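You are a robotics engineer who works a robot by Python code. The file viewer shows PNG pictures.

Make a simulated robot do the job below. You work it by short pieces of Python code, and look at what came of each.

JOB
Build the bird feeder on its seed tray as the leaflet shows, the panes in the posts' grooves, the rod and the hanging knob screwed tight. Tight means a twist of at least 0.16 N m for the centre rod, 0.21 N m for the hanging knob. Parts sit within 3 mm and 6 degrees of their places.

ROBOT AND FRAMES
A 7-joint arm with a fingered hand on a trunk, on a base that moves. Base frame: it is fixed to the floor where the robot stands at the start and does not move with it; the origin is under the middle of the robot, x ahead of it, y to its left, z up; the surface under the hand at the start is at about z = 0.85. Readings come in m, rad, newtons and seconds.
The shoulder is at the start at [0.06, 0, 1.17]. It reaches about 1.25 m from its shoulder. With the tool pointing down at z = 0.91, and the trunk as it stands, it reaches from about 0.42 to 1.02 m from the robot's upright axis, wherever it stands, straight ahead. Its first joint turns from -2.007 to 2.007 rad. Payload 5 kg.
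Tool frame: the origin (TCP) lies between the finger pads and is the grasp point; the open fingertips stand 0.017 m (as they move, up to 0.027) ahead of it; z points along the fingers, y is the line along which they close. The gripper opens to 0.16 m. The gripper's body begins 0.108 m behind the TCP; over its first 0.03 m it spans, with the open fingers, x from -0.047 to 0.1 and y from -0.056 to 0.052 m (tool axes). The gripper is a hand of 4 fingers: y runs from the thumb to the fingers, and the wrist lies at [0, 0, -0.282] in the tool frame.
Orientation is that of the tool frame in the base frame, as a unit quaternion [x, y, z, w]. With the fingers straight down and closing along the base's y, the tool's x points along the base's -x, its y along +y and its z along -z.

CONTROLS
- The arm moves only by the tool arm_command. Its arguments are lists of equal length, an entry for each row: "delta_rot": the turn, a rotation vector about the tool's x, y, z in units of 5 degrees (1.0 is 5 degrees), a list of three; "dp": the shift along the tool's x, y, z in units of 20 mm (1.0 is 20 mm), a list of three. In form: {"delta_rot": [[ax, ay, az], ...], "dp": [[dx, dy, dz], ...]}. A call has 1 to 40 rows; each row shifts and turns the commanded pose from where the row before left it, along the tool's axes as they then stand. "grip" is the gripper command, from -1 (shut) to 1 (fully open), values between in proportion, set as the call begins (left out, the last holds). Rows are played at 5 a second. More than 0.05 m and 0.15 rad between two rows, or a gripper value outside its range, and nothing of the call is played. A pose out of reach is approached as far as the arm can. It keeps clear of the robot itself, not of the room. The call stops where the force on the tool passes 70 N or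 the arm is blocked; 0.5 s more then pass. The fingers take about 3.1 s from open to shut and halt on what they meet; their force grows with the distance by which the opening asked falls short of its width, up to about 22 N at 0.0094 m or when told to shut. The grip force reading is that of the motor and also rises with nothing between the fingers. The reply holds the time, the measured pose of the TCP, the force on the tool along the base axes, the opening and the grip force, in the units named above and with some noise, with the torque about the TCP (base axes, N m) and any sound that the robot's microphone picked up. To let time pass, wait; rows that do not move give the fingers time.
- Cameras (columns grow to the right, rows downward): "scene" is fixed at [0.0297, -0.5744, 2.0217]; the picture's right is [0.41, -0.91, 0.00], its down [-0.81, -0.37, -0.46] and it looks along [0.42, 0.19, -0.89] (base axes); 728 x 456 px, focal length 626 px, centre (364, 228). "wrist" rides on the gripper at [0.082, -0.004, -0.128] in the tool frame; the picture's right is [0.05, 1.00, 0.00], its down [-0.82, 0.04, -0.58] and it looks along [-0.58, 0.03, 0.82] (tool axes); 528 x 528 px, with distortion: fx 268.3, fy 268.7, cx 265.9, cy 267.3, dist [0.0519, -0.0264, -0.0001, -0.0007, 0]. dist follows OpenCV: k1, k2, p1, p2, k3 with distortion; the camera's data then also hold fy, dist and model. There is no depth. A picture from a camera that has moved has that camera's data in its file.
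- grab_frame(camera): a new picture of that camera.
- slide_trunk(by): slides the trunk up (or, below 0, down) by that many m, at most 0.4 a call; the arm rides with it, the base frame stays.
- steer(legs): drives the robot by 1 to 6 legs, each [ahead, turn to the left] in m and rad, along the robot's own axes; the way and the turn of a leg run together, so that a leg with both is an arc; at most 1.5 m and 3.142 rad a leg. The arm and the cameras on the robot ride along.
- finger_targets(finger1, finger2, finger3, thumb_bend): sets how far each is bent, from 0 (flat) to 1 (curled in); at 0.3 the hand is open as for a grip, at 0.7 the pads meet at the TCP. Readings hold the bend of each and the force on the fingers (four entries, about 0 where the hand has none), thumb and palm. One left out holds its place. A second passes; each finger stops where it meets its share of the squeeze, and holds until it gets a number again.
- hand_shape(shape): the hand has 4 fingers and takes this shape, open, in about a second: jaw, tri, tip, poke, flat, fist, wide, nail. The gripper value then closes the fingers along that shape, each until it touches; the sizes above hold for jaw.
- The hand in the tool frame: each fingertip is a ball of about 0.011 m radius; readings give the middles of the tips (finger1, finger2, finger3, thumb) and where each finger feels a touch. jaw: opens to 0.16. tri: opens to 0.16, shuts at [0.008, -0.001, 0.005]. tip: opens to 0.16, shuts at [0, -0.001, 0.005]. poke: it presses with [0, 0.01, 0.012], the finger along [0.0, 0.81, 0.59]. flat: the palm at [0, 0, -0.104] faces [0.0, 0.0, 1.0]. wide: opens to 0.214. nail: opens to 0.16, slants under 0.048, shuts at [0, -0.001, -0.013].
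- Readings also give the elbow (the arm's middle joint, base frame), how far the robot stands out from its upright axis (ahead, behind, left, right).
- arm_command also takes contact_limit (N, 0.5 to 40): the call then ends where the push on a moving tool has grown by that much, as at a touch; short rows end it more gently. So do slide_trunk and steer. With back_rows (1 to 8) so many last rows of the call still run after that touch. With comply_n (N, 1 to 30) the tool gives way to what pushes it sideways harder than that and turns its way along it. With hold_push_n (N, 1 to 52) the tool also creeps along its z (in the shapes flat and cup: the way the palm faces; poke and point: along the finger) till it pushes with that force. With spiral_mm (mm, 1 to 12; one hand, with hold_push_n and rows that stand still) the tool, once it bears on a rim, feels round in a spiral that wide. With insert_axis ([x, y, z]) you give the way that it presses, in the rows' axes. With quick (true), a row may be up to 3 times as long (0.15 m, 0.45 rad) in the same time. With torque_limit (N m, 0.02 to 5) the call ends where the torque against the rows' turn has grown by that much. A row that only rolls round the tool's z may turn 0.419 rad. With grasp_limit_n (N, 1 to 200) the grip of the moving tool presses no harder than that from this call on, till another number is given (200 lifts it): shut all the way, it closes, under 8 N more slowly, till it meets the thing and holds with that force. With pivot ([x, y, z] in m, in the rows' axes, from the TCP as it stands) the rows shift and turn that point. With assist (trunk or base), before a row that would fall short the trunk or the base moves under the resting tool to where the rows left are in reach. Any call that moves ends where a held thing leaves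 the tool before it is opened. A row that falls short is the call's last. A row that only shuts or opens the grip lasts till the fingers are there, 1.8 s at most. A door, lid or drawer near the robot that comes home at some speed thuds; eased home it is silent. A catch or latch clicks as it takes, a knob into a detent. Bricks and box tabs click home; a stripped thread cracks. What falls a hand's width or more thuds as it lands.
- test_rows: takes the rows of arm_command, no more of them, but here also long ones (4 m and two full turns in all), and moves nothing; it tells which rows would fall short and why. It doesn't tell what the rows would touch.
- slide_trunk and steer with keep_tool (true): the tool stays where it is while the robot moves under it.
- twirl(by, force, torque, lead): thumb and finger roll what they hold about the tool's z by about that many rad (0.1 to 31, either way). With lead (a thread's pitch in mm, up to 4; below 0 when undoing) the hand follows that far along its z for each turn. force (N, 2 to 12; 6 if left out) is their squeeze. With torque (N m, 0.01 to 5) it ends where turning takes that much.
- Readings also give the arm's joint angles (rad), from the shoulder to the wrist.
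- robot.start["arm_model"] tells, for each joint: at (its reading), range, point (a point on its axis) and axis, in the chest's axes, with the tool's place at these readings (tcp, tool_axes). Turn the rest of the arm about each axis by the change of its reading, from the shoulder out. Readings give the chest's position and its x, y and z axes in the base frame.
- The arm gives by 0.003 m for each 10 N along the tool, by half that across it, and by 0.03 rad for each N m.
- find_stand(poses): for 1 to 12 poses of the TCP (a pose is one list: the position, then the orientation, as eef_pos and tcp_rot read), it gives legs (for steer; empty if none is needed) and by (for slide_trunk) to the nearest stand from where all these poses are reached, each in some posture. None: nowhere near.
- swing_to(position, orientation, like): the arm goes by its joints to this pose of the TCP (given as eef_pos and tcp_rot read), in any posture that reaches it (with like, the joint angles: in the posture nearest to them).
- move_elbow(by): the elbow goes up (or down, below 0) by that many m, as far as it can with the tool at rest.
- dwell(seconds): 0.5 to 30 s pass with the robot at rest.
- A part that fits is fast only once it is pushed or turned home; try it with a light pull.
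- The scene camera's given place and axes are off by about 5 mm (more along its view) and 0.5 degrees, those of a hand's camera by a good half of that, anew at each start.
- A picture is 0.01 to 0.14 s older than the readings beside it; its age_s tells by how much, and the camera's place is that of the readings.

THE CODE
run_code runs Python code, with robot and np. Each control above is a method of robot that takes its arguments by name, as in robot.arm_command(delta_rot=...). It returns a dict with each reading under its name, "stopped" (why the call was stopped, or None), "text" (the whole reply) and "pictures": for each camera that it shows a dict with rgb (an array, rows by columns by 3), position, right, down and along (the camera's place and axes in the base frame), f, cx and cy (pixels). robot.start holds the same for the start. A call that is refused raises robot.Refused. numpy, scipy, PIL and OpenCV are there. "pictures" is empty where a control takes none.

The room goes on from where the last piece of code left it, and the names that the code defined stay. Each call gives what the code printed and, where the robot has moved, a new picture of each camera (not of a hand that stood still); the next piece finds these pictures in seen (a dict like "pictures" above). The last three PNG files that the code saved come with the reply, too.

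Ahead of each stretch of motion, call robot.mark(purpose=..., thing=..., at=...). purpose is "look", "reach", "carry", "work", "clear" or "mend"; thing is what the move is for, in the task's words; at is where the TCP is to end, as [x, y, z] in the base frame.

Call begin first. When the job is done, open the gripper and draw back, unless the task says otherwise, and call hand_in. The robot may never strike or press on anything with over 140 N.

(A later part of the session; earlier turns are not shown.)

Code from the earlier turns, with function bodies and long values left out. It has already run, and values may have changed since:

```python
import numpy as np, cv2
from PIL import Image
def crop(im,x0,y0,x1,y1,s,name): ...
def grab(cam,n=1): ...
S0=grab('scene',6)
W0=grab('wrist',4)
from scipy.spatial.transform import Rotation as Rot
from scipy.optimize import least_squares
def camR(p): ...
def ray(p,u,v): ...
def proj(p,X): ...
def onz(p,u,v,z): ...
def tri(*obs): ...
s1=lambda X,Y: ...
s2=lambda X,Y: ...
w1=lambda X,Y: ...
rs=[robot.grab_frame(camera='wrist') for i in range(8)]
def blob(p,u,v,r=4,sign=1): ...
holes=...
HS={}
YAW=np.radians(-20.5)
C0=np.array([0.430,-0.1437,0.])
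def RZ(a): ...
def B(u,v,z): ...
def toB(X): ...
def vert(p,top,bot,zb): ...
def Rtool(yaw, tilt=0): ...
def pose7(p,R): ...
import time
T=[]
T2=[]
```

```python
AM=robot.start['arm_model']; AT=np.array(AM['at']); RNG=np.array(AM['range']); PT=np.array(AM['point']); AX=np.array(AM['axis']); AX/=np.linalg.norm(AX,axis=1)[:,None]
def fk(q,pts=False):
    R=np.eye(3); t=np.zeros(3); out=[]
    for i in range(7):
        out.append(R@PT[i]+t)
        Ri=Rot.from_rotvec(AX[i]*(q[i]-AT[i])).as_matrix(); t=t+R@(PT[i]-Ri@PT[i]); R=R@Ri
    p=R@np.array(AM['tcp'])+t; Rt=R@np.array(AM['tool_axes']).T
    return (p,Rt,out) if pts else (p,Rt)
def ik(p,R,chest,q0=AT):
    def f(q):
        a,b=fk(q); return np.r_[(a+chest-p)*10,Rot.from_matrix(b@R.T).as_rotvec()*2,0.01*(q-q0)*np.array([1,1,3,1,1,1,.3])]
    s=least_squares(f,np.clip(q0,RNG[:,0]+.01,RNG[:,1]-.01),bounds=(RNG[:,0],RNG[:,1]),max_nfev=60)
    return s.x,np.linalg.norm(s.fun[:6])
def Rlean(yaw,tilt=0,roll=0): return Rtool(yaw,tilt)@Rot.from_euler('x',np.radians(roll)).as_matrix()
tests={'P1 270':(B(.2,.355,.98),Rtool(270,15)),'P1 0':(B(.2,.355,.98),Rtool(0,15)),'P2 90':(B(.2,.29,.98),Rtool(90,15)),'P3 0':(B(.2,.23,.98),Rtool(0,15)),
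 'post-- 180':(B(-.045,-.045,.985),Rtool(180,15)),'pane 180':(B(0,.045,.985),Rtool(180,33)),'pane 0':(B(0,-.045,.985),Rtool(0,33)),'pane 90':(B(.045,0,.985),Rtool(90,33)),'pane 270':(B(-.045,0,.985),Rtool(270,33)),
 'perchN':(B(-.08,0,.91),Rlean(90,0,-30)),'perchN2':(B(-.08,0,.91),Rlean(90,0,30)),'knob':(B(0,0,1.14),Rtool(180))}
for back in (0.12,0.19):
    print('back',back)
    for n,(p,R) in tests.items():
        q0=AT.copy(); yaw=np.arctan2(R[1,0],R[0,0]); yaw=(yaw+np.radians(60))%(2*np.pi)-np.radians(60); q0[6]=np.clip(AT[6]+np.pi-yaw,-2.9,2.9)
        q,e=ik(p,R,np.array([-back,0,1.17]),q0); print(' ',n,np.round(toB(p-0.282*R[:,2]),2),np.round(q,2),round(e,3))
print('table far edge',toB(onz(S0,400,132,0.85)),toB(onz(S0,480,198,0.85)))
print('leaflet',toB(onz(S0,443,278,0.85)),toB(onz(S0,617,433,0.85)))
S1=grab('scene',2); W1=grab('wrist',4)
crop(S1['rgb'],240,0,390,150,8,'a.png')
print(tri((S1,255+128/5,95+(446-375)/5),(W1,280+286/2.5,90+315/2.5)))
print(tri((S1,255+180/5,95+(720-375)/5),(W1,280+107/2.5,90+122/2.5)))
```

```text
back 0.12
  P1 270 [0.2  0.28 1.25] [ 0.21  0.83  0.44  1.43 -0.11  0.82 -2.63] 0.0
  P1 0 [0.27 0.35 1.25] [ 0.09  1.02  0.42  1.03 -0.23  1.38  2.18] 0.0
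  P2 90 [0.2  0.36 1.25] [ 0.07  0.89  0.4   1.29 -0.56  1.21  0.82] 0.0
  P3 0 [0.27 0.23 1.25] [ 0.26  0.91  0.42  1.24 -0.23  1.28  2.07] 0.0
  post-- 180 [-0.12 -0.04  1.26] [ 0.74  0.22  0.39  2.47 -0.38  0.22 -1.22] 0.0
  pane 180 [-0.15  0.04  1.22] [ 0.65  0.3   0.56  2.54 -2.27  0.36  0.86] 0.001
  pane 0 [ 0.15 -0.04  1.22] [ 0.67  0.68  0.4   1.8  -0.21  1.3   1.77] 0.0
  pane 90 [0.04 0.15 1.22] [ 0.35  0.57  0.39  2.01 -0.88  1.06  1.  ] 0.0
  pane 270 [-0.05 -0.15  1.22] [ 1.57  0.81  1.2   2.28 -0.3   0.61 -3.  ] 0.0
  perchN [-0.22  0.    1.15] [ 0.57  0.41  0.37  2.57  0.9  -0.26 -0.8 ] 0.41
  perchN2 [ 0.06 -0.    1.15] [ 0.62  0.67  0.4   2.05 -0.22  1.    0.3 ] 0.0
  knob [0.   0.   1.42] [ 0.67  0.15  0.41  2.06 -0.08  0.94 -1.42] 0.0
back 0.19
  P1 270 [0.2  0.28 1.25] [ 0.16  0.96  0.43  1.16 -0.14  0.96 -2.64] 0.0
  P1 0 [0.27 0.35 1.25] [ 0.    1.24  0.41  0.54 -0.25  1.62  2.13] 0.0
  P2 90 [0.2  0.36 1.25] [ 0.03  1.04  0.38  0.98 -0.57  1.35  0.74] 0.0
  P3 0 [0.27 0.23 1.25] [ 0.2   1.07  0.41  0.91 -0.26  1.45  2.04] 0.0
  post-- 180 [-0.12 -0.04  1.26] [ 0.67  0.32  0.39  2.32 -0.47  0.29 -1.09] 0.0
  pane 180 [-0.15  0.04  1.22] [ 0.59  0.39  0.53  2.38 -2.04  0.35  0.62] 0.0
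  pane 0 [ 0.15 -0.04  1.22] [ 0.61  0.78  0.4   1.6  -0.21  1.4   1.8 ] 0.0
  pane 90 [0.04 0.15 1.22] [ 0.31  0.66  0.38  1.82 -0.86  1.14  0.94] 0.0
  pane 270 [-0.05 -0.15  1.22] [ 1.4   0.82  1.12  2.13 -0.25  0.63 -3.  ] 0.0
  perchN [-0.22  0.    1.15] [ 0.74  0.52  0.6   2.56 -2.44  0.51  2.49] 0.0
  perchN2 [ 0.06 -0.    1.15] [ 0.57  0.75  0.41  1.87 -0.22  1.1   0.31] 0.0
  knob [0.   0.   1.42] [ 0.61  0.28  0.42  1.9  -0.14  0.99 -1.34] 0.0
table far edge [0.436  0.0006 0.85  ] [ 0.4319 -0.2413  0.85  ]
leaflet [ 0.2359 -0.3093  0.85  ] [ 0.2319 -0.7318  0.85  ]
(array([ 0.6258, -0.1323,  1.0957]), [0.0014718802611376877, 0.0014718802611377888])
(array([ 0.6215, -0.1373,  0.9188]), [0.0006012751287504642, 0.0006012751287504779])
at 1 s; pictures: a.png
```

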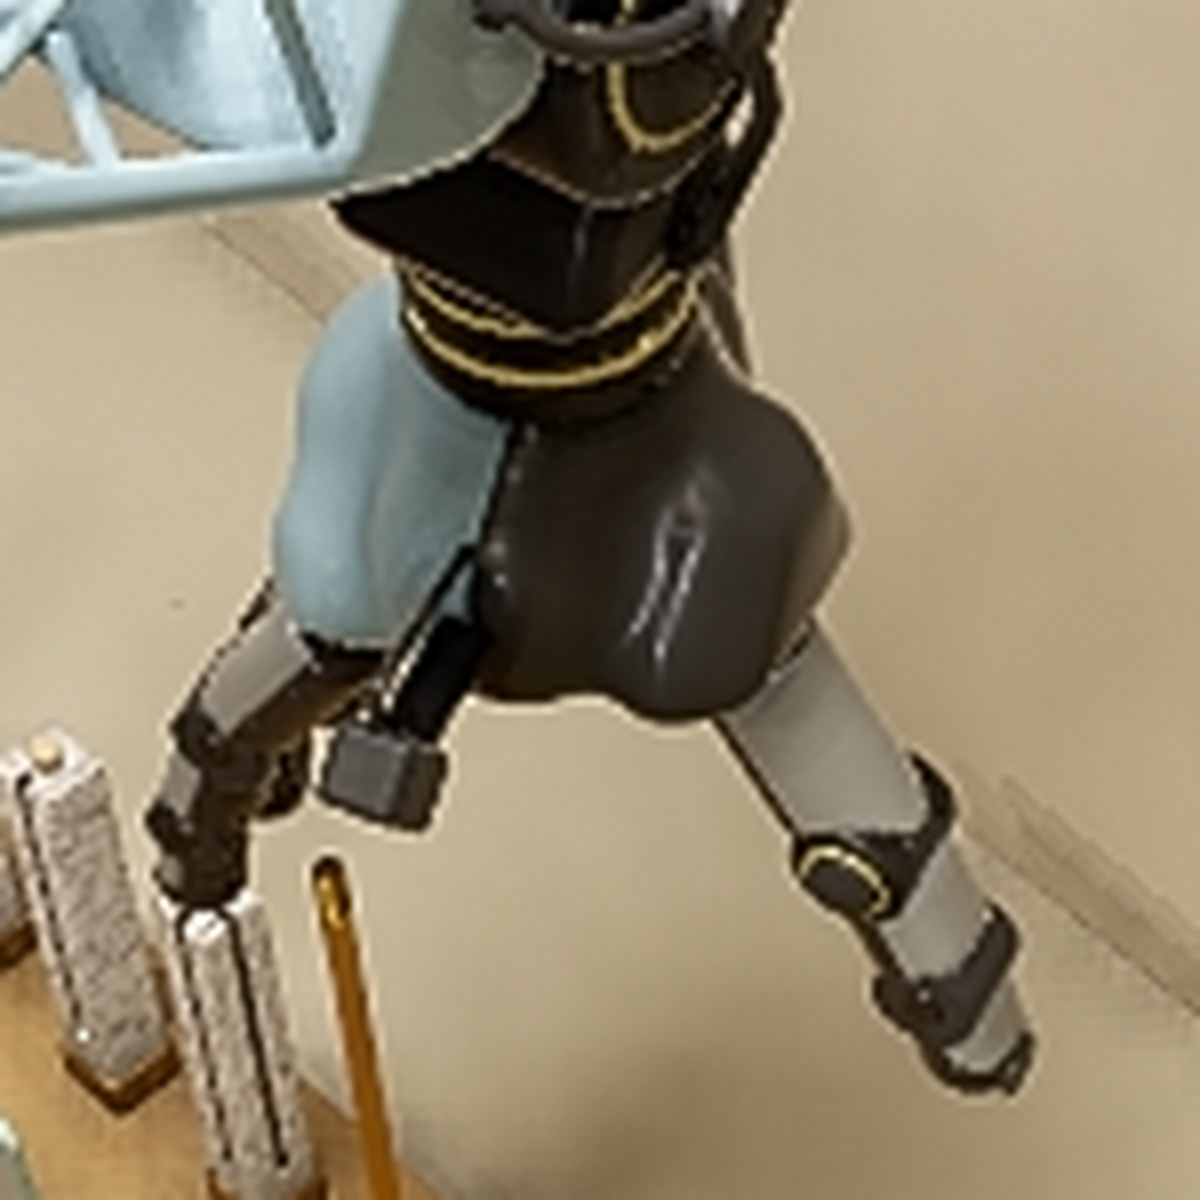

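```python
from scipy.spatial.transform import Slerp
LOG=[]; LAST=[robot.start]; VIEWS={}
MT=np.array([0.082,-0.004,-0.128]); MR=Rot.from_quat(robot.start['tcp_rot']).as_matrix().T@camR(robot.start['pictures']['wrist'])
def note(r):
    if 'eef_pos' in r:
        LAST[0]=r
        w=r['pictures'].get('wrist') if r.get('pictures') else None
        if w is None: w=robot.grab_frame(camera='wrist')['pictures']['wrist']
        LOG.append((np.array(r['eef_pos']),Rot.from_quat(r['tcp_rot']).as_matrix(),np.array(w['position']),camR(w)))
    return r
note(robot.start)
def fitmount():
    global MT,MR
    MR=Rot.from_matrix([R.T@Rc for p,R,pc,Rc in LOG]).mean().as_matrix()
    ts=np.array([(Rc@MR.T).T@(pc-p) for p,R,pc,Rc in LOG]); MT=np.median(ts,0) if len(ts)>8 else ts.mean(0)
    return MT,ts.std(0),len(ts)
def toolof(w):
    R=camR(w)@MR.T; return np.array(w['position'])-R@MT,R
def cur(): return toolof(robot.grab_frame(camera='wrist')['pictures']['wrist'])
def G(gap): return float(np.clip(gap/0.08-1,-1,1))
def rows_of(poses):
    dp=[];dr=[]
    for (p0,R0),(p1,R1) in zip(poses[:-1],poses[1:]):
        dp.append([float(x) for x in R0.T@(p1-p0)/0.02]); dr.append([float(x) for x in Rot.from_matrix(R0.T@R1).as_rotvec()/np.radians(5)])
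    return dict(dp=dp,delta_rot=dr)
def path(way,step=0.04,rstep=0.13,blend=0.03,start=None,ease=True):
    # smooth path through poses; corners rounded, ends eased
    P=[start or cur()]+[(np.array(p,float),R) for p,R in way]
    ps=[P[0][0]];Rs=[P[0][1]];s=[0.]
    for (p0,R0),(p1,R1) in zip(P[:-1],P[1:]):
        rv=Rot.from_matrix(R0.T@R1).as_rotvec(); c=max(np.linalg.norm(p1-p0)/step,np.linalg.norm(rv)/rstep,1e-3); n=max(2,int(np.ceil(c*25)))
        for k in range(1,n+1):
            ps.append(p0+(p1-p0)*k/n); Rs.append(R0@Rot.from_rotvec(rv*k/n).as_matrix()); s.append(s[-1]+c/n)
    s=np.array(s);ps=np.array(ps);sl=Slerp(s,Rot.from_matrix(Rs));Ltot=s[-1]
    def at(x):
        h=min(blend/step,x,Ltot-x); xs=np.clip(x+np.linspace(-h,h,9),0,Ltot)
        return np.array([np.interp(xs,s,ps[:,i]).mean() for i in range(3)]),sl(xs).mean().as_matrix()
    if ease:
        n=int(np.ceil(Ltot+2)); 
        while True:
            v=np.minimum(1,np.minimum(np.arange(1,n+1)/2.5,np.arange(n,0,-1)/3.0)); 
            if v.sum()>=Ltot and (n<=2 or True): break
            n+=1
    else: n=max(1,int(np.ceil(Ltot-1e-6))); v=np.ones(n)
    xs=np.r_[0,np.cumsum(v)/v.sum()*Ltot]
    return [at(min(x,Ltot)) for x in xs]
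def show(r,tag=''):
    p,R=cur(); 
    print(tag,'t',r['t'],'stop:',r['stopped'],'| B',toB(p),'F',r['force'],'M',r['moment'],'gap',r['finger_gap'],'gf',r['gripper_force'],'ff',r['finger forces'],'q',np.round(r['joint angles'],2))
    ex={k:v for k,v in r.items() if k not in robot.start and k!='pictures'}
    if ex: print('   ',ex)
def go(way,gap=None,step=0.04,rstep=0.13,blend=0.03,ease=True,hold=0,quiet=False,**kw):
    poses=path(way,step,rstep,blend,ease=ease); poses+= [poses[-1]]*hold
    if gap is not None: kw['grip']=G(gap)
    while len(poses)>1:
        r=note(robot.arm_command(**rows_of(poses[:41]),**kw)); poses=poses[40:]
        if r['stopped']: break
    if not quiet: show(r)
    return r
def test(way,**k):
    poses=path(way,**k); 
    if len(poses)>41: poses=poses[::2]+[poses[-1]]
    return robot.test_rows(**rows_of(poses))
def mark(purpose,thing,at): robot.mark(purpose=purpose,thing=thing,at=[float(x) for x in at])
print(cur())
Rrod=Rtool(180+20.5); print(Rrod)
r=test([([0.625,-0.133,1.09],Rrod)]); print(r.keys(), r['text'])
```

```text
(array([ 0.6535, -0.1952,  1.0964]), array([[-1.    ,  0.    ,  0.002 ],
       [ 0.0001,  1.    ,  0.002 ],
       [-0.002 ,  0.002 , -1.    ]]))
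[[-1.  0.  0.]
 [ 0.  1.  0.]
 [ 0.  0. -1.]]
dict_keys(['stopped', 'text', 'every row is in reach', 'fingertips at the last pose, as now bent (base frame)', 'pictures']) every row is in reach
fingertips at the last pose, as now bent (base frame): [[0.594, -0.043, 1.084], [0.624, -0.043, 1.084], [0.654, -0.043, 1.084], [0.624, -0.225, 1.087]]
at 1 s; pictures: scene, wrist
```

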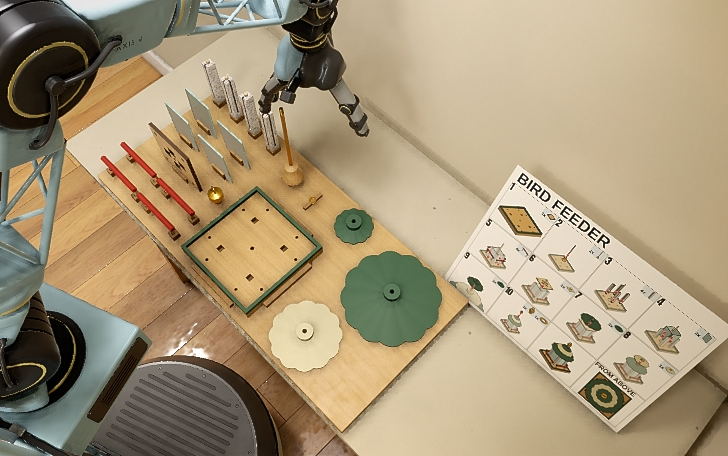

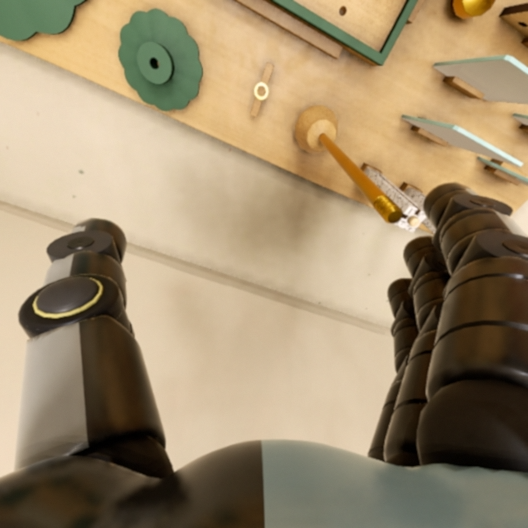

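```python
VIEWS['w0']=W1; VIEWS['s0']=S1
mark('reach','centre rod',[0.625,-0.133,1.072])
r=note(robot.hand_shape(shape='tip')); print(r['text'])
r=go([([0.625,-0.133,1.072],Rrod)],gap=0.05,step=0.02); print(r['text'])
print(fitmount(),cur())
W=VIEWS['w1']=grab('wrist',4); S=grab('scene',2)
crop(W['rgb'],100,0,430,400,3.5,'a.png'); crop(S['rgb'],200,0,370,190,7,'b.png')
```

```text
t: 2.0
eef_pos: [0.6539, -0.195, 1.0975]
tcp_rot: [0.0, 1.0, 0.001, 0.001]
force: [-0.3, 0.6, 0.0]
moment: [0.0, -0.01, -0.01]
finger_gap: 0.16
gripper_force: 0.0
shape: tip
bend: [0.04, 0.3, 0.04, 0.27]
finger forces: [0.0, 0.0, 0.1, 0.0, 0.1, 0.1]
fingertips: [[0.0299, 0.1218, -0.0123], [-0.0003, 0.0902, 0.0065], [-0.0302, 0.1211, -0.0115], [-0.0001, -0.0928, 0.0035]]
joint angles: [0.646, 0.41, 0.412, 1.819, -0.195, 0.953, -1.719]
elbow: [0.2573, -0.1284, 1.6118]
trunk travel left (down, up): [-0.525, 0.465]
robot x, y, heading: [-0.0004, -0.0021, -0.001]
stands out: [0.711, 0.31, 0.35, 0.35]
chest position: [0.0001, -0.0002, 1.1706]
chest axes: [[1.0, 0.0, -0.0001], [0.0, 1.0, 0.0], [0.0001, 0.0, 1.0]]
 t 3.6 stop: None | B [0.1777 0.0786 1.0735] F [0.7, -0.1, -0.5] M [-0.02, -0.01, -0.04] gap 0.0823 gf 0.0 ff [0.1, 0.1, 0.0, 0.1, 0.0, 0.1] q [ 0.59  0.36  0.43  1.96 -0.19  0.86 -1.63]
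    {"joints allow a turn about the tool's z of": [5.76, -2.094]}
t: 3.6
eef_pos: [0.6231, -0.1324, 1.0728]
tcp_rot: [0.0, 1.0, 0.0, 0.001]
force: [0.7, -0.1, -0.5]
moment: [-0.02, -0.01, -0.04]
finger_gap: 0.0823
gripper_force: 0.0
shape: tip
bend: [0.02, 0.53, 0.02, 0.46]
finger forces: [0.1, 0.1, 0.0, 0.1, 0.0, 0.1]
fingertips: [[0.03, 0.1239, -0.0139], [-0.0005, 0.0437, 0.0067], [-0.0304, 0.1236, -0.0137], [0.0001, -0.0587, 0.0039]]
joint angles: [0.586, 0.361, 0.428, 1.957, -0.194, 0.862, -1.627]
elbow: [0.2456, -0.0996, 1.6228]
joints allow a turn about the tool's z of: [5.76, -2.094]
trunk travel left (down, up): [-0.525, 0.465]
robot x, y, heading: [-0.0004, -0.0021, -0.001]
stands out: [0.68, 0.31, 0.35, 0.35]
chest position: [0.0002, -0.0002, 1.1706]
chest axes: [[1.0, 0.0, -0.0001], [0.0, 1.0, 0.0], [0.0001, 0.0, 1.0]]
(array([ 0.082 , -0.0042, -0.1275]), array([0.0006, 0.0001, 0.0009]), 3) (array([ 0.6239, -0.1322,  1.074 ]), array([[-1.    ,  0.0003,  0.0024],
       [ 0.0003,  1.    ,  0.0017],
       [-0.0024,  0.0017, -1.    ]]))
at 4 s; pictures: scene, wrist, a.png, b.png
```

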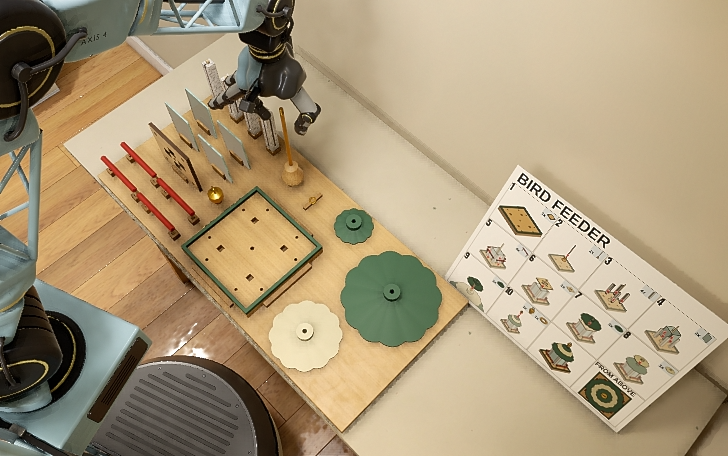

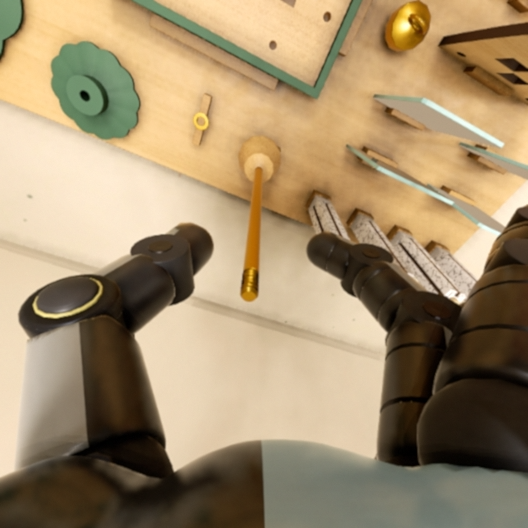

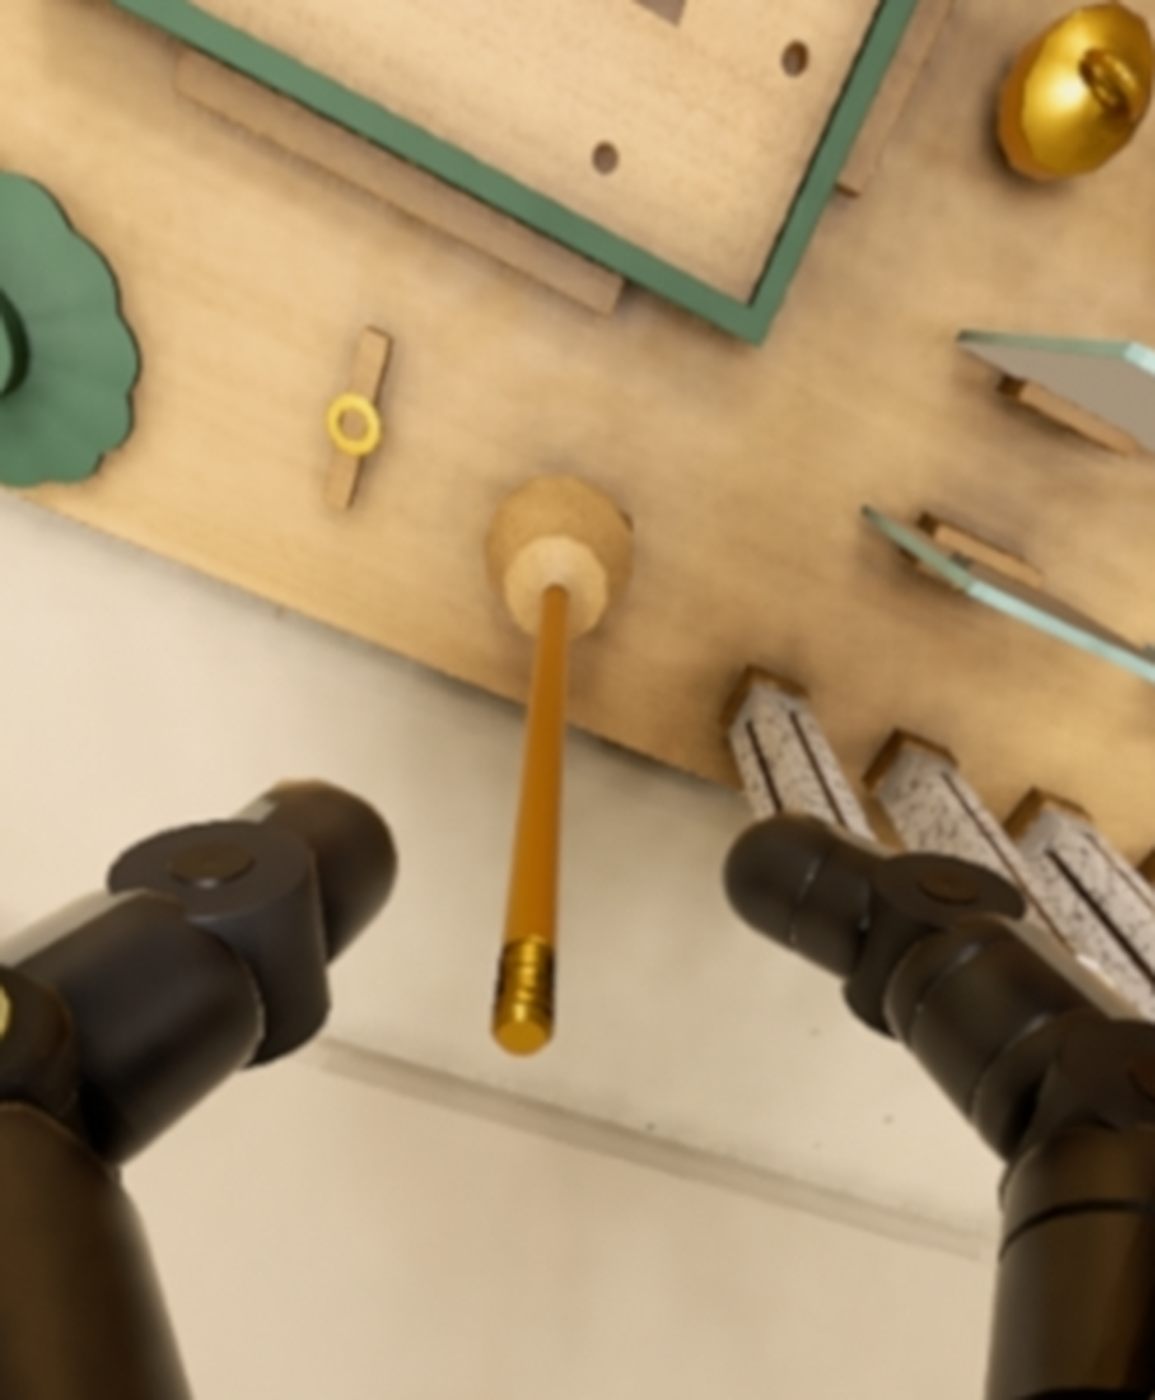

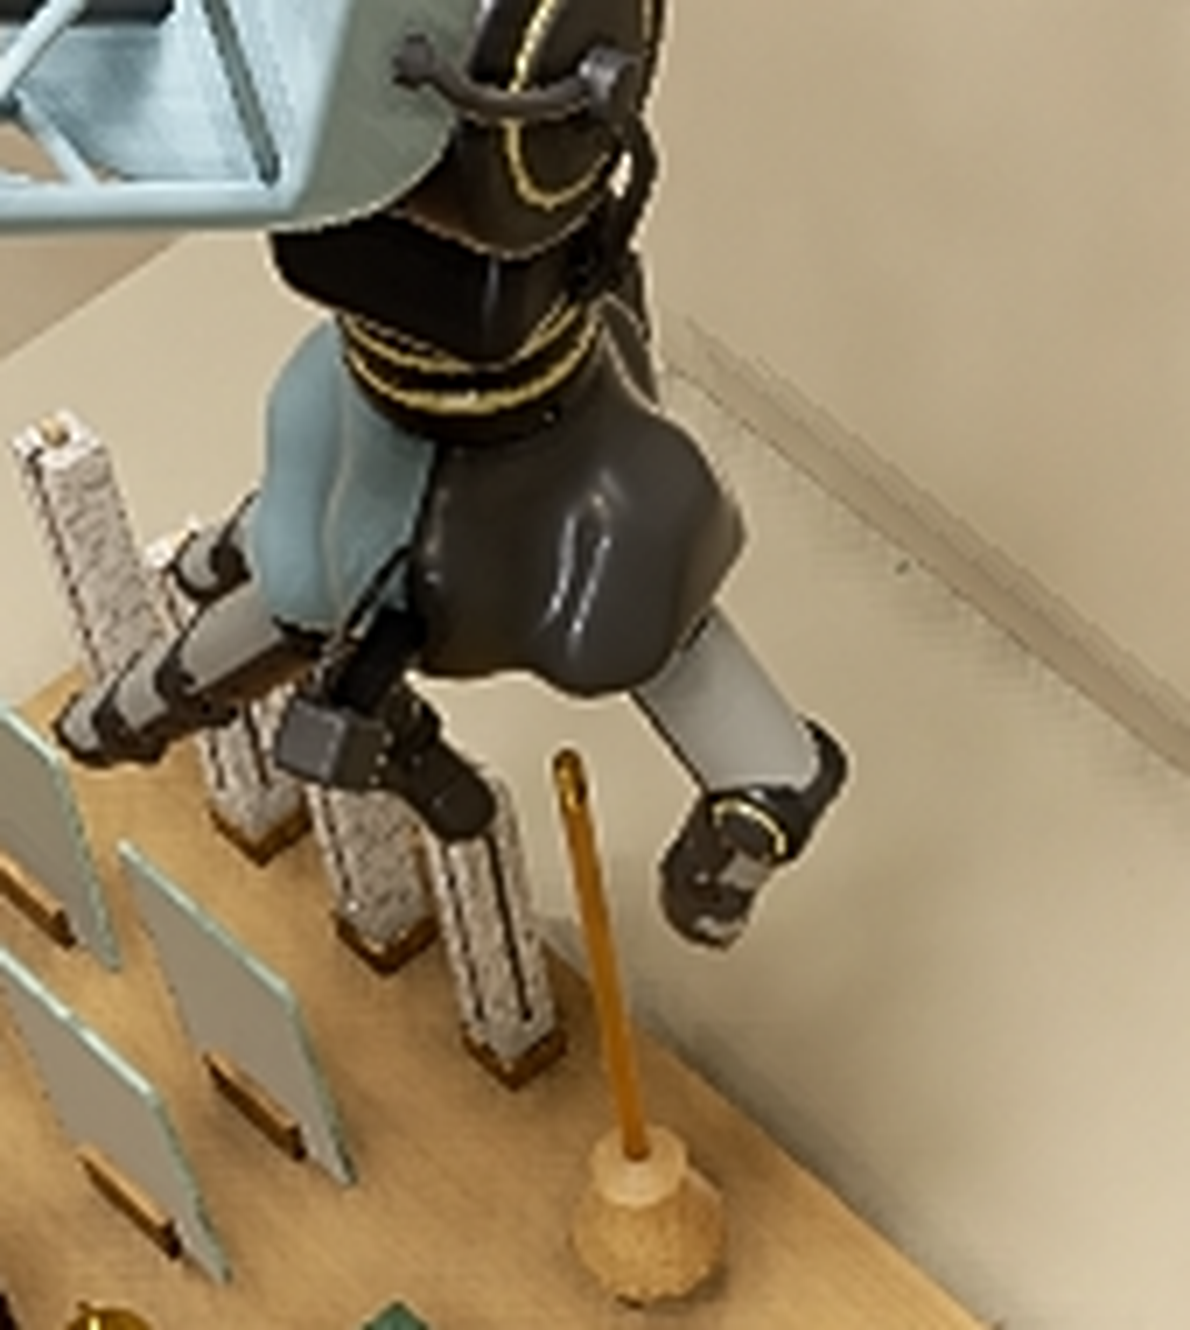

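```python
w2=lambda X,Y:(100+X/3.5,Y/3.5)
print('top',tri((W,*w2(522,1033)),(W1,280+286/2.5,90+315/2.5)))
print('top3',tri((W,*w2(522,1033)),(W1,280+286/2.5,90+315/2.5),(S1,255+128/5,95+(446-375)/5)))
print('cone',tri((W,*w2(556,589)),(W1,280+107/2.5,90+122/2.5)), tri((W,*w2(556,589)),(W1,280+107/2.5,90+122/2.5),(S1,255+180/5,95+(720-375)/5)))
print('washer',tri((W,*w2(353,424)),(W0,*w1(276,409))),tri((W,*w2(353,424)),(S0,*s1(1335,965))))
print('p2',tri((W,*w2(605,157)),(W0,*w1(643,48))),tri((W,*w2(605,157)),(S0,*HS['p2'])))
print('p1',tri((W,*w2(795,58)),(S0,*HS['p1'])))
print('corner',tri((W,*w2(763,345)),(W0,*w1(822,291))))
def overlay(p,box,s,pts=(),lines=(),circ=(),name='a.png',gain=1.0):
    x0,y0,x1,y1=box; im=np.array(Image.fromarray(np.clip(p['rgb'][y0:y1,x0:x1]*gain,0,255).astype(np.uint8)).resize((int((x1-x0)*s),int((y1-y0)*s)),Image.BICUBIC))
    f=lambda X:tuple(int(round(c*16)) for c in (proj(p,X)-[x0,y0])*s-0.5)
    for X in pts: cv2.circle(im,f(X),40,(0,0,255),1,cv2.LINE_AA,4)
    for L in lines:
        for a,b in zip(L[:-1],L[1:]):
            a,b=np.array(a),np.array(b)
            for k in range(6): cv2.line(im,f(a+(b-a)*k/6),f(a+(b-a)*(k+1)/6),(0,255,255),1,cv2.LINE_AA,4)
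    for X,rad in circ:
        d=np.array(X)-p['position']; e1=np.cross(d,[1,0.3,0.1]);e1/=np.linalg.norm(e1);e2=np.cross(d,e1);e2/=np.linalg.norm(e2)
        L=[X+rad*(np.cos(t)*e1+np.sin(t)*e2) for t in np.linspace(0,2*np.pi,33)]
        for a,b in zip(L[:-1],L[1:]): cv2.line(im,f(a),f(b),(0,255,0),1,cv2.LINE_AA,4)
    if name: Image.fromarray(im).save(name)
    return im
r=note(robot.dwell(seconds=0.5)); print(r['fingertips'],r['finger_gap'],r['eef_pos']); W=grab('wrist',4); p,R=cur(); print(p)
_=overlay(W,(150,190,380,320),6,pts=[p],circ=[(p+R@np.array(t),0.011) for t in r['fingertips']],gain=1.3)
```

```text
top (array([ 0.6191, -0.1398,  1.113 ]), [9.979701882572565e-05, 9.979701882565992e-05])
top3 (array([ 0.6182, -0.14  ,  1.1116]), [0.001676691794370096, 0.0013658065807241983, 0.003017685339417499])
cone (array([ 0.6201, -0.1387,  0.9191]), [0.001726433378469074, 0.0017264333784691825]) (array([ 0.6193, -0.1388,  0.9226]), [0.0017822058548404766, 0.0018096681775107923, 0.0005443024625380658])
washer (array([ 0.5862, -0.2035,  0.8734]), [0.00012400259281786984, 0.00012400259281769292]) (array([ 0.5849, -0.203 ,  0.8714]), [0.0016893513124386183, 0.001689351312438607])
p2 (array([ 0.5209, -0.1309,  0.8807]), [0.00023703353619334726, 0.00023703353619334197]) (array([ 0.5205, -0.1306,  0.8816]), [0.00041815610488975415, 0.00041815610488962345])
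p1 (array([ 0.4995, -0.085 ,  0.8815]), [0.00020175336952919245, 0.0002017533695292312])
corner (array([ 0.5587, -0.0841,  0.8867]), [0.00010937473741450247, 0.00010937473741445465])
[[0.0298, 0.122, -0.012], [-0.0003, 0.0351, 0.0064], [-0.0296, 0.1216, -0.0118], [0.0001, -0.0393, 0.0042]] 0.0519 [0.623, -0.1326, 1.0728]
[ 0.6239 -0.1322  1.074 ]
at 5 s; pictures: scene, wrist, a.png
```

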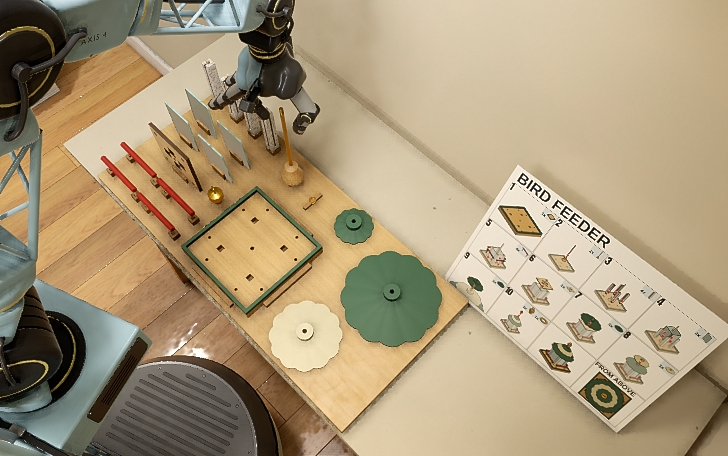

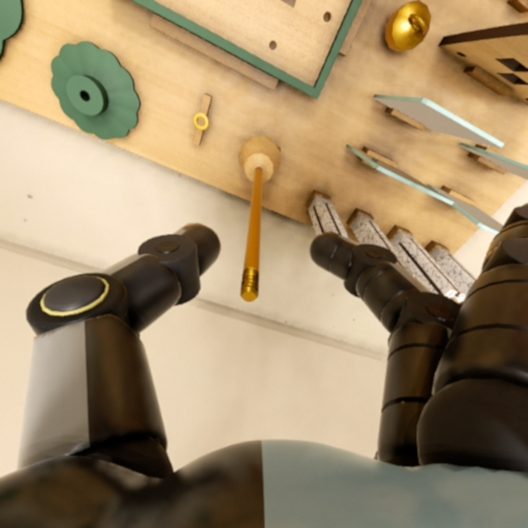

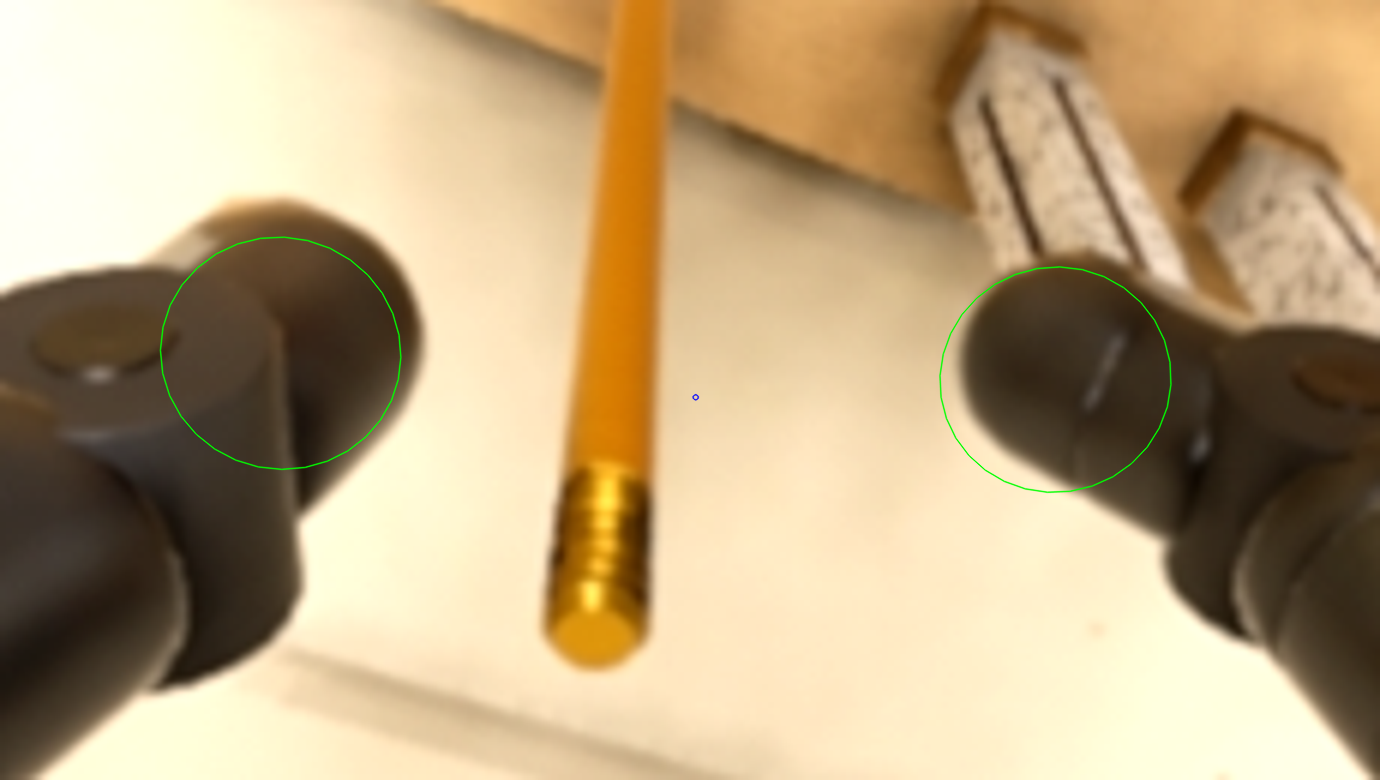

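```python
mark('reach','centre rod',[0.620,-0.1407,1.074])
r=go([([0.620,-0.1407,1.074],Rrod)],gap=0.025,step=0.01); print(cur()[0],r['eef_pos'])
W=grab('wrist',3); p,R=cur()
_=overlay(W,(180,140,350,320),6,pts=[p],circ=[(p+R@np.array(t),0.011) for t in r['fingertips']],gain=1.3)
print(r['fingertips'])
```

```text
t 6.0 stop: None | B [0.1785 0.071  1.0733] F [0.0, 0.1, -0.6] M [-0.02, 0.02, -0.02] gap 0.0266 gf 0.1 ff [0.0, 0.0, 0.1, 0.0, 0.0, 0.0] q [ 0.6   0.36  0.42  1.96 -0.2   0.87 -1.64]
    {"joints allow a turn about the tool's z of": [5.76, -2.094]}
[ 0.6221 -0.1398  1.0733] [0.6218, -0.1398, 1.0732]
[[0.03, 0.1201, -0.0104], [-0.0004, 0.0223, 0.0064], [-0.03, 0.1197, -0.01], [0.0001, -0.0261, 0.0037]]
at 6 s; pictures: scene, wrist, a.png
```

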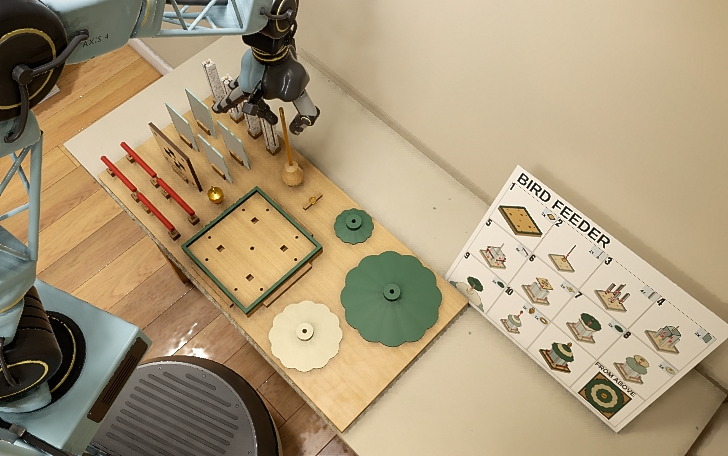

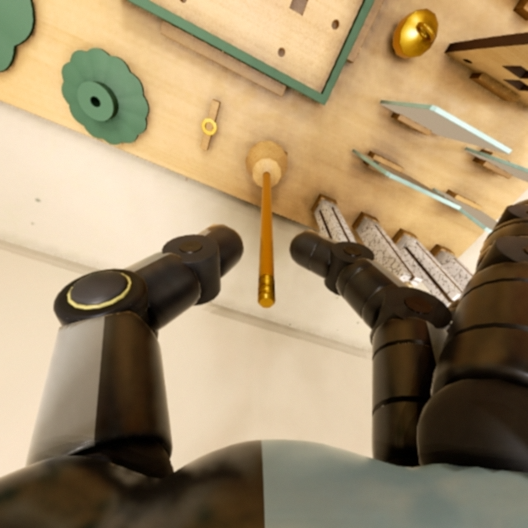

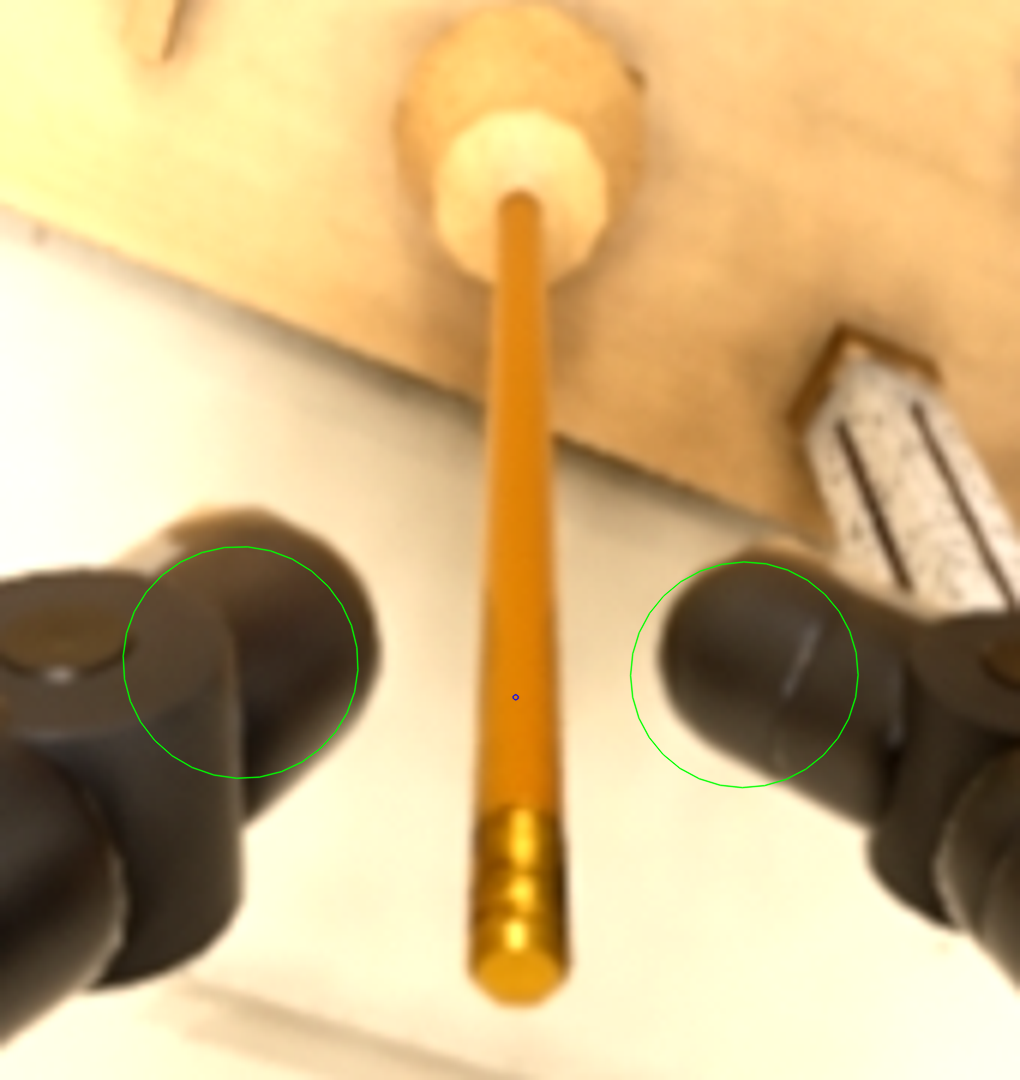

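```python
VIEWS['w2']=W
Wa=VIEWS['w1']
def track(pa,pb,uv,z,r=12,n=np.array([0,0,1.])):
    # warp a patch round the point on plane z from both views, return planar shift of b relative to a
    X=onz(pa,*uv,z); g=np.arange(-r*4,r*4+1)*0.00025; xx,yy=np.meshgrid(g,g); P=X+np.stack([xx.ravel(),yy.ravel(),0*xx.ravel()],1)
    def pat(p):
        m=(proj(p,P)-0.5).astype(np.float32).reshape(len(g),len(g),2); return cv2.remap(p['f32'].mean(2).astype(np.float32),m[...,0],m[...,1],cv2.INTER_CUBIC)
    a,b=pat(pa),pat(pb); M=np.eye(2,3,dtype=np.float32)
    c,M=cv2.findTransformECC(a,b,M,cv2.MOTION_TRANSLATION,(3,100,1e-6),None,5); return M[:,2]*0.25,c
for n,uv,z in [('washer',w2(353,424),0.872),('p2',w2(605,157),0.881),('p1',w2(795,58),0.881),('corner',w2(763,345),0.888),('roof',(85,96),0.89)]:
    print(n,track(Wa,W,uv,z),track(Wa,W1,uv,z) if n!='p1' else '')
for l in LOG: print(l[0], l[2]-l[3]@MR.T@MT, Rot.from_matrix(l[1].T@l[3]@MR.T).as_rotvec())
print(tri((W,180+519/6,140+970/6),(Wa,*w2(522,1033)),(W1,280+286/2.5,90+315/2.5)))
```

```text
washer (array([1.2204, 0.2164], dtype=float32), 0.9796964746722012) (array([0.2836, 0.5398], dtype=float32), 0.6262541675993267)
Traceback (most recent call last):
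  File "code12", line 12, in <module>
    print(n,track(Wa,W,uv,z),track(Wa,W1,uv,z) if n!='p1' else '')
                             ~~~~~^^^^^^^^^^^^
  File "code12", line 10, in track
    c,M=cv2.findTransformECC(a,b,M,cv2.MOTION_TRANSLATION,(3,100,1e-6),None,5); return M[:,2]*0.25,c
        ~~~~~~~~~~~~~~~~~~~~^^^^^^^^^^^^^^^^^^^^^^^^^^^^^^^^^^^^^^^^^^^^^^^^^^
cv2.error: OpenCV(4.12.0) /io/opencv/modules/video/src/ecc.cpp:589: error: (-7:Iterations do not converge) The algorithm stopped before its convergence. The correlation is going to be minimized. Images may be uncorrelated or non-overlapped in function 'findTransformECC'
at 6 s; pictures: none, as the robot has not moved
```

```python
for n,uv,z in [('washer',w2(353,424),0.872),('p2',w2(605,157),0.881),('p1',w2(795,58),0.881),('corner',w2(763,345),0.888),('roof',(85,96),0.89)]:
    print(n,track(Wa,W,uv,z))
for l in LOG: print(l[0], l[2]-l[3]@MR.T@MT, Rot.from_matrix(l[1].T@l[3]@MR.T).as_rotvec())
print(tri((W,180+519/6,140+970/6),(Wa,*w2(522,1033)),(W1,280+286/2.5,90+315/2.5)))
print(Wa['position'],W['position'],Wa['along'],W['along'])
```

```text
washer (array([1.2204, 0.2164], dtype=float32), 0.9796964746722012)
p2 (array([1.3448, 0.271 ], dtype=float32), 0.9578504846244422)
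p1 (array([1.4231, 0.116 ], dtype=float32), 0.3486022436665498)
corner (array([1.3279, 0.008 ], dtype=float32), 0.9688034284038827)
roof (array([1.0753, 0.357 ], dtype=float32), 0.9787723039232272)
[ 0.6539 -0.195   1.0975] [ 0.6535 -0.1951  1.0969] [ 0.0009  0.0002 -0.0002]
[ 0.6539 -0.195   1.0975] [ 0.6535 -0.1951  1.0969] [ 0.0007  0.0003 -0.0002]
[ 0.6231 -0.1324  1.0728] [ 0.624  -0.1322  1.074 ] [-0.0016 -0.0005  0.0003]
[ 0.623  -0.1326  1.0728] [ 0.6239 -0.1322  1.074 ] [ 0.0003 -0.0004  0.0004]
[ 0.6218 -0.1398  1.0732] [ 0.6221 -0.1398  1.0733] [-0.0006 -0.0015  0.0013]
(array([ 0.6192, -0.1398,  1.1134]), [0.0006233589339204118, 0.00025117284544380397, 0.0004086939855542367])
[ 0.5416 -0.1366  1.2013] [ 0.5406 -0.1437  1.2011] [ 0.5771  0.0307 -0.8161] [ 0.5715  0.0276 -0.8201]
at 6 s; pictures: none, as the robot has not moved
```

```python
Wn=grab('wrist',4)
print(Wn['position'],Wn['along'],Wn['right'],W['position'],W['along'],W['right'])
for n,uv,z in [('washer',w2(353,424),0.872),('p2',w2(605,157),0.881),('corner',w2(763,345),0.888),('roof',(85,96),0.89)]:
    print(n,track(Wa,Wn,uv,z),track(W1,Wn,proj(W1,onz(Wa,*uv,z)),z,r=8) if n!='p2' else '')
print(r['text'])
for rr in [robot.start,LAST[0]]:
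    a,b=fk(np.array(rr['joint angles'])); print(a+rr['chest position'],rr['eef_pos'])
```

```text
[ 0.5406 -0.1437  1.2011] [ 0.5715  0.0276 -0.8201] [-0.0509  0.9987 -0.0018] [ 0.5406 -0.1437  1.2011] [ 0.5715  0.0276 -0.8201] [-0.0509  0.9987 -0.0018]
washer (array([1.2318, 0.2177], dtype=float32), 0.9793535893175418) (array([ 1.0163, -0.5435], dtype=float32), 0.804195769424704)
p2 (array([1.3452, 0.2697], dtype=float32), 0.9582397512987402) 
corner (array([1.3325, 0.0126], dtype=float32), 0.9729137656613063) (array([0.9077, 0.0586], dtype=float32), 0.9340866074651643)
roof (array([1.073 , 0.3536], dtype=float32), 0.9787078299751972) (array([0.6663, 0.0351], dtype=float32), 0.9883196500856827)
t: 6.0
eef_pos: [0.6218, -0.1398, 1.0732]
tcp_rot: [0.0, 1.0, -0.001, -0.003]
force: [0.0, 0.1, -0.6]
moment: [-0.02, 0.02, -0.02]
finger_gap: 0.0266
gripper_force: 0.1
shape: tip
bend: [0.05, 0.64, 0.05, 0.63]
finger forces: [0.0, 0.0, 0.1, 0.0, 0.0, 0.0]
fingertips: [[0.03, 0.1201, -0.0104], [-0.0004, 0.0223, 0.0064], [-0.03, 0.1197, -0.01], [0.0001, -0.0261, 0.0037]]
joint angles: [0.595, 0.363, 0.424, 1.955, -0.195, 0.869, -1.639]
elbow: [0.2486, -0.106, 1.6229]
joints allow a turn about the tool's z of: [5.76, -2.094]
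trunk travel left (down, up): [-0.525, 0.465]
robot x, y, heading: [-0.0004, -0.0021, -0.001]
stands out: [0.679, 0.31, 0.35, 0.35]
chest position: [0.0001, -0.0002, 1.1706]
chest axes: [[1.0, 0.0, -0.0001], [0.0, 1.0, 0.0], [0.0001, 0.0, 1.0]]
[ 0.6528 -0.1955  1.0986] [0.6539, -0.195, 1.0975]
[ 0.6216 -0.1399  1.0742] [0.6218, -0.1398, 1.0732]
at 6 s; pictures: none, as the robot has not moved
```

```python
p,R=cur()
r=go([(p+[-0.002,0,0],Rrod)],gap=0,step=0.01,hold=4)
print(r['fingertips'],r['text'][-400:])
W=grab('wrist',3); p,R=cur()
_=overlay(W,(180,140,350,320),6,pts=[p],circ=[(p+R@np.array(t),0.011) for t in r['fingertips']],gain=1.3)
```

```text
t 7.8 stop: None | B [0.1766 0.0692 1.0728] F [-0.1, 0.3, 0.5] M [0.05, -0.01, 0.02] gap 0.003 gf 22.1 ff [0.1, 19.8, 0.0, 0.0, 19.4, 0.0] q [ 0.6   0.36  0.43  1.96 -0.19  0.86 -1.65]
    {'mean force': [0.38, 0.15, 0.2], 'touch': [None, [-0.0006, 0.0029, 0.0063], None, [-0.0019, -0.0036, 0.004]], "joints allow a turn about the tool's z of": [5.76, -2.094]}
[[0.0297, 0.1072, -0.0007], [0.0002, 0.0109, 0.0064], [-0.0306, 0.1077, -0.0015], [0.0005, -0.0137, 0.0039]] oint angles: [0.602, 0.358, 0.426, 1.963, -0.188, 0.859, -1.648]
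elbow: [0.2465, -0.1036, 1.6237]
joints allow a turn about the tool's z of: [5.76, -2.094]
trunk travel left (down, up): [-0.525, 0.465]
robot x, y, heading: [-0.0004, -0.0021, -0.001]
stands out: [0.676, 0.31, 0.35, 0.35]
chest position: [0.0001, -0.0002, 1.1706]
chest axes: [[1.0, 0.0, -0.0001], [0.0, 1.0, 0.0], [0.0001, 0.0, 1.0]]
at 8 s; pictures: scene, wrist, a.png
```

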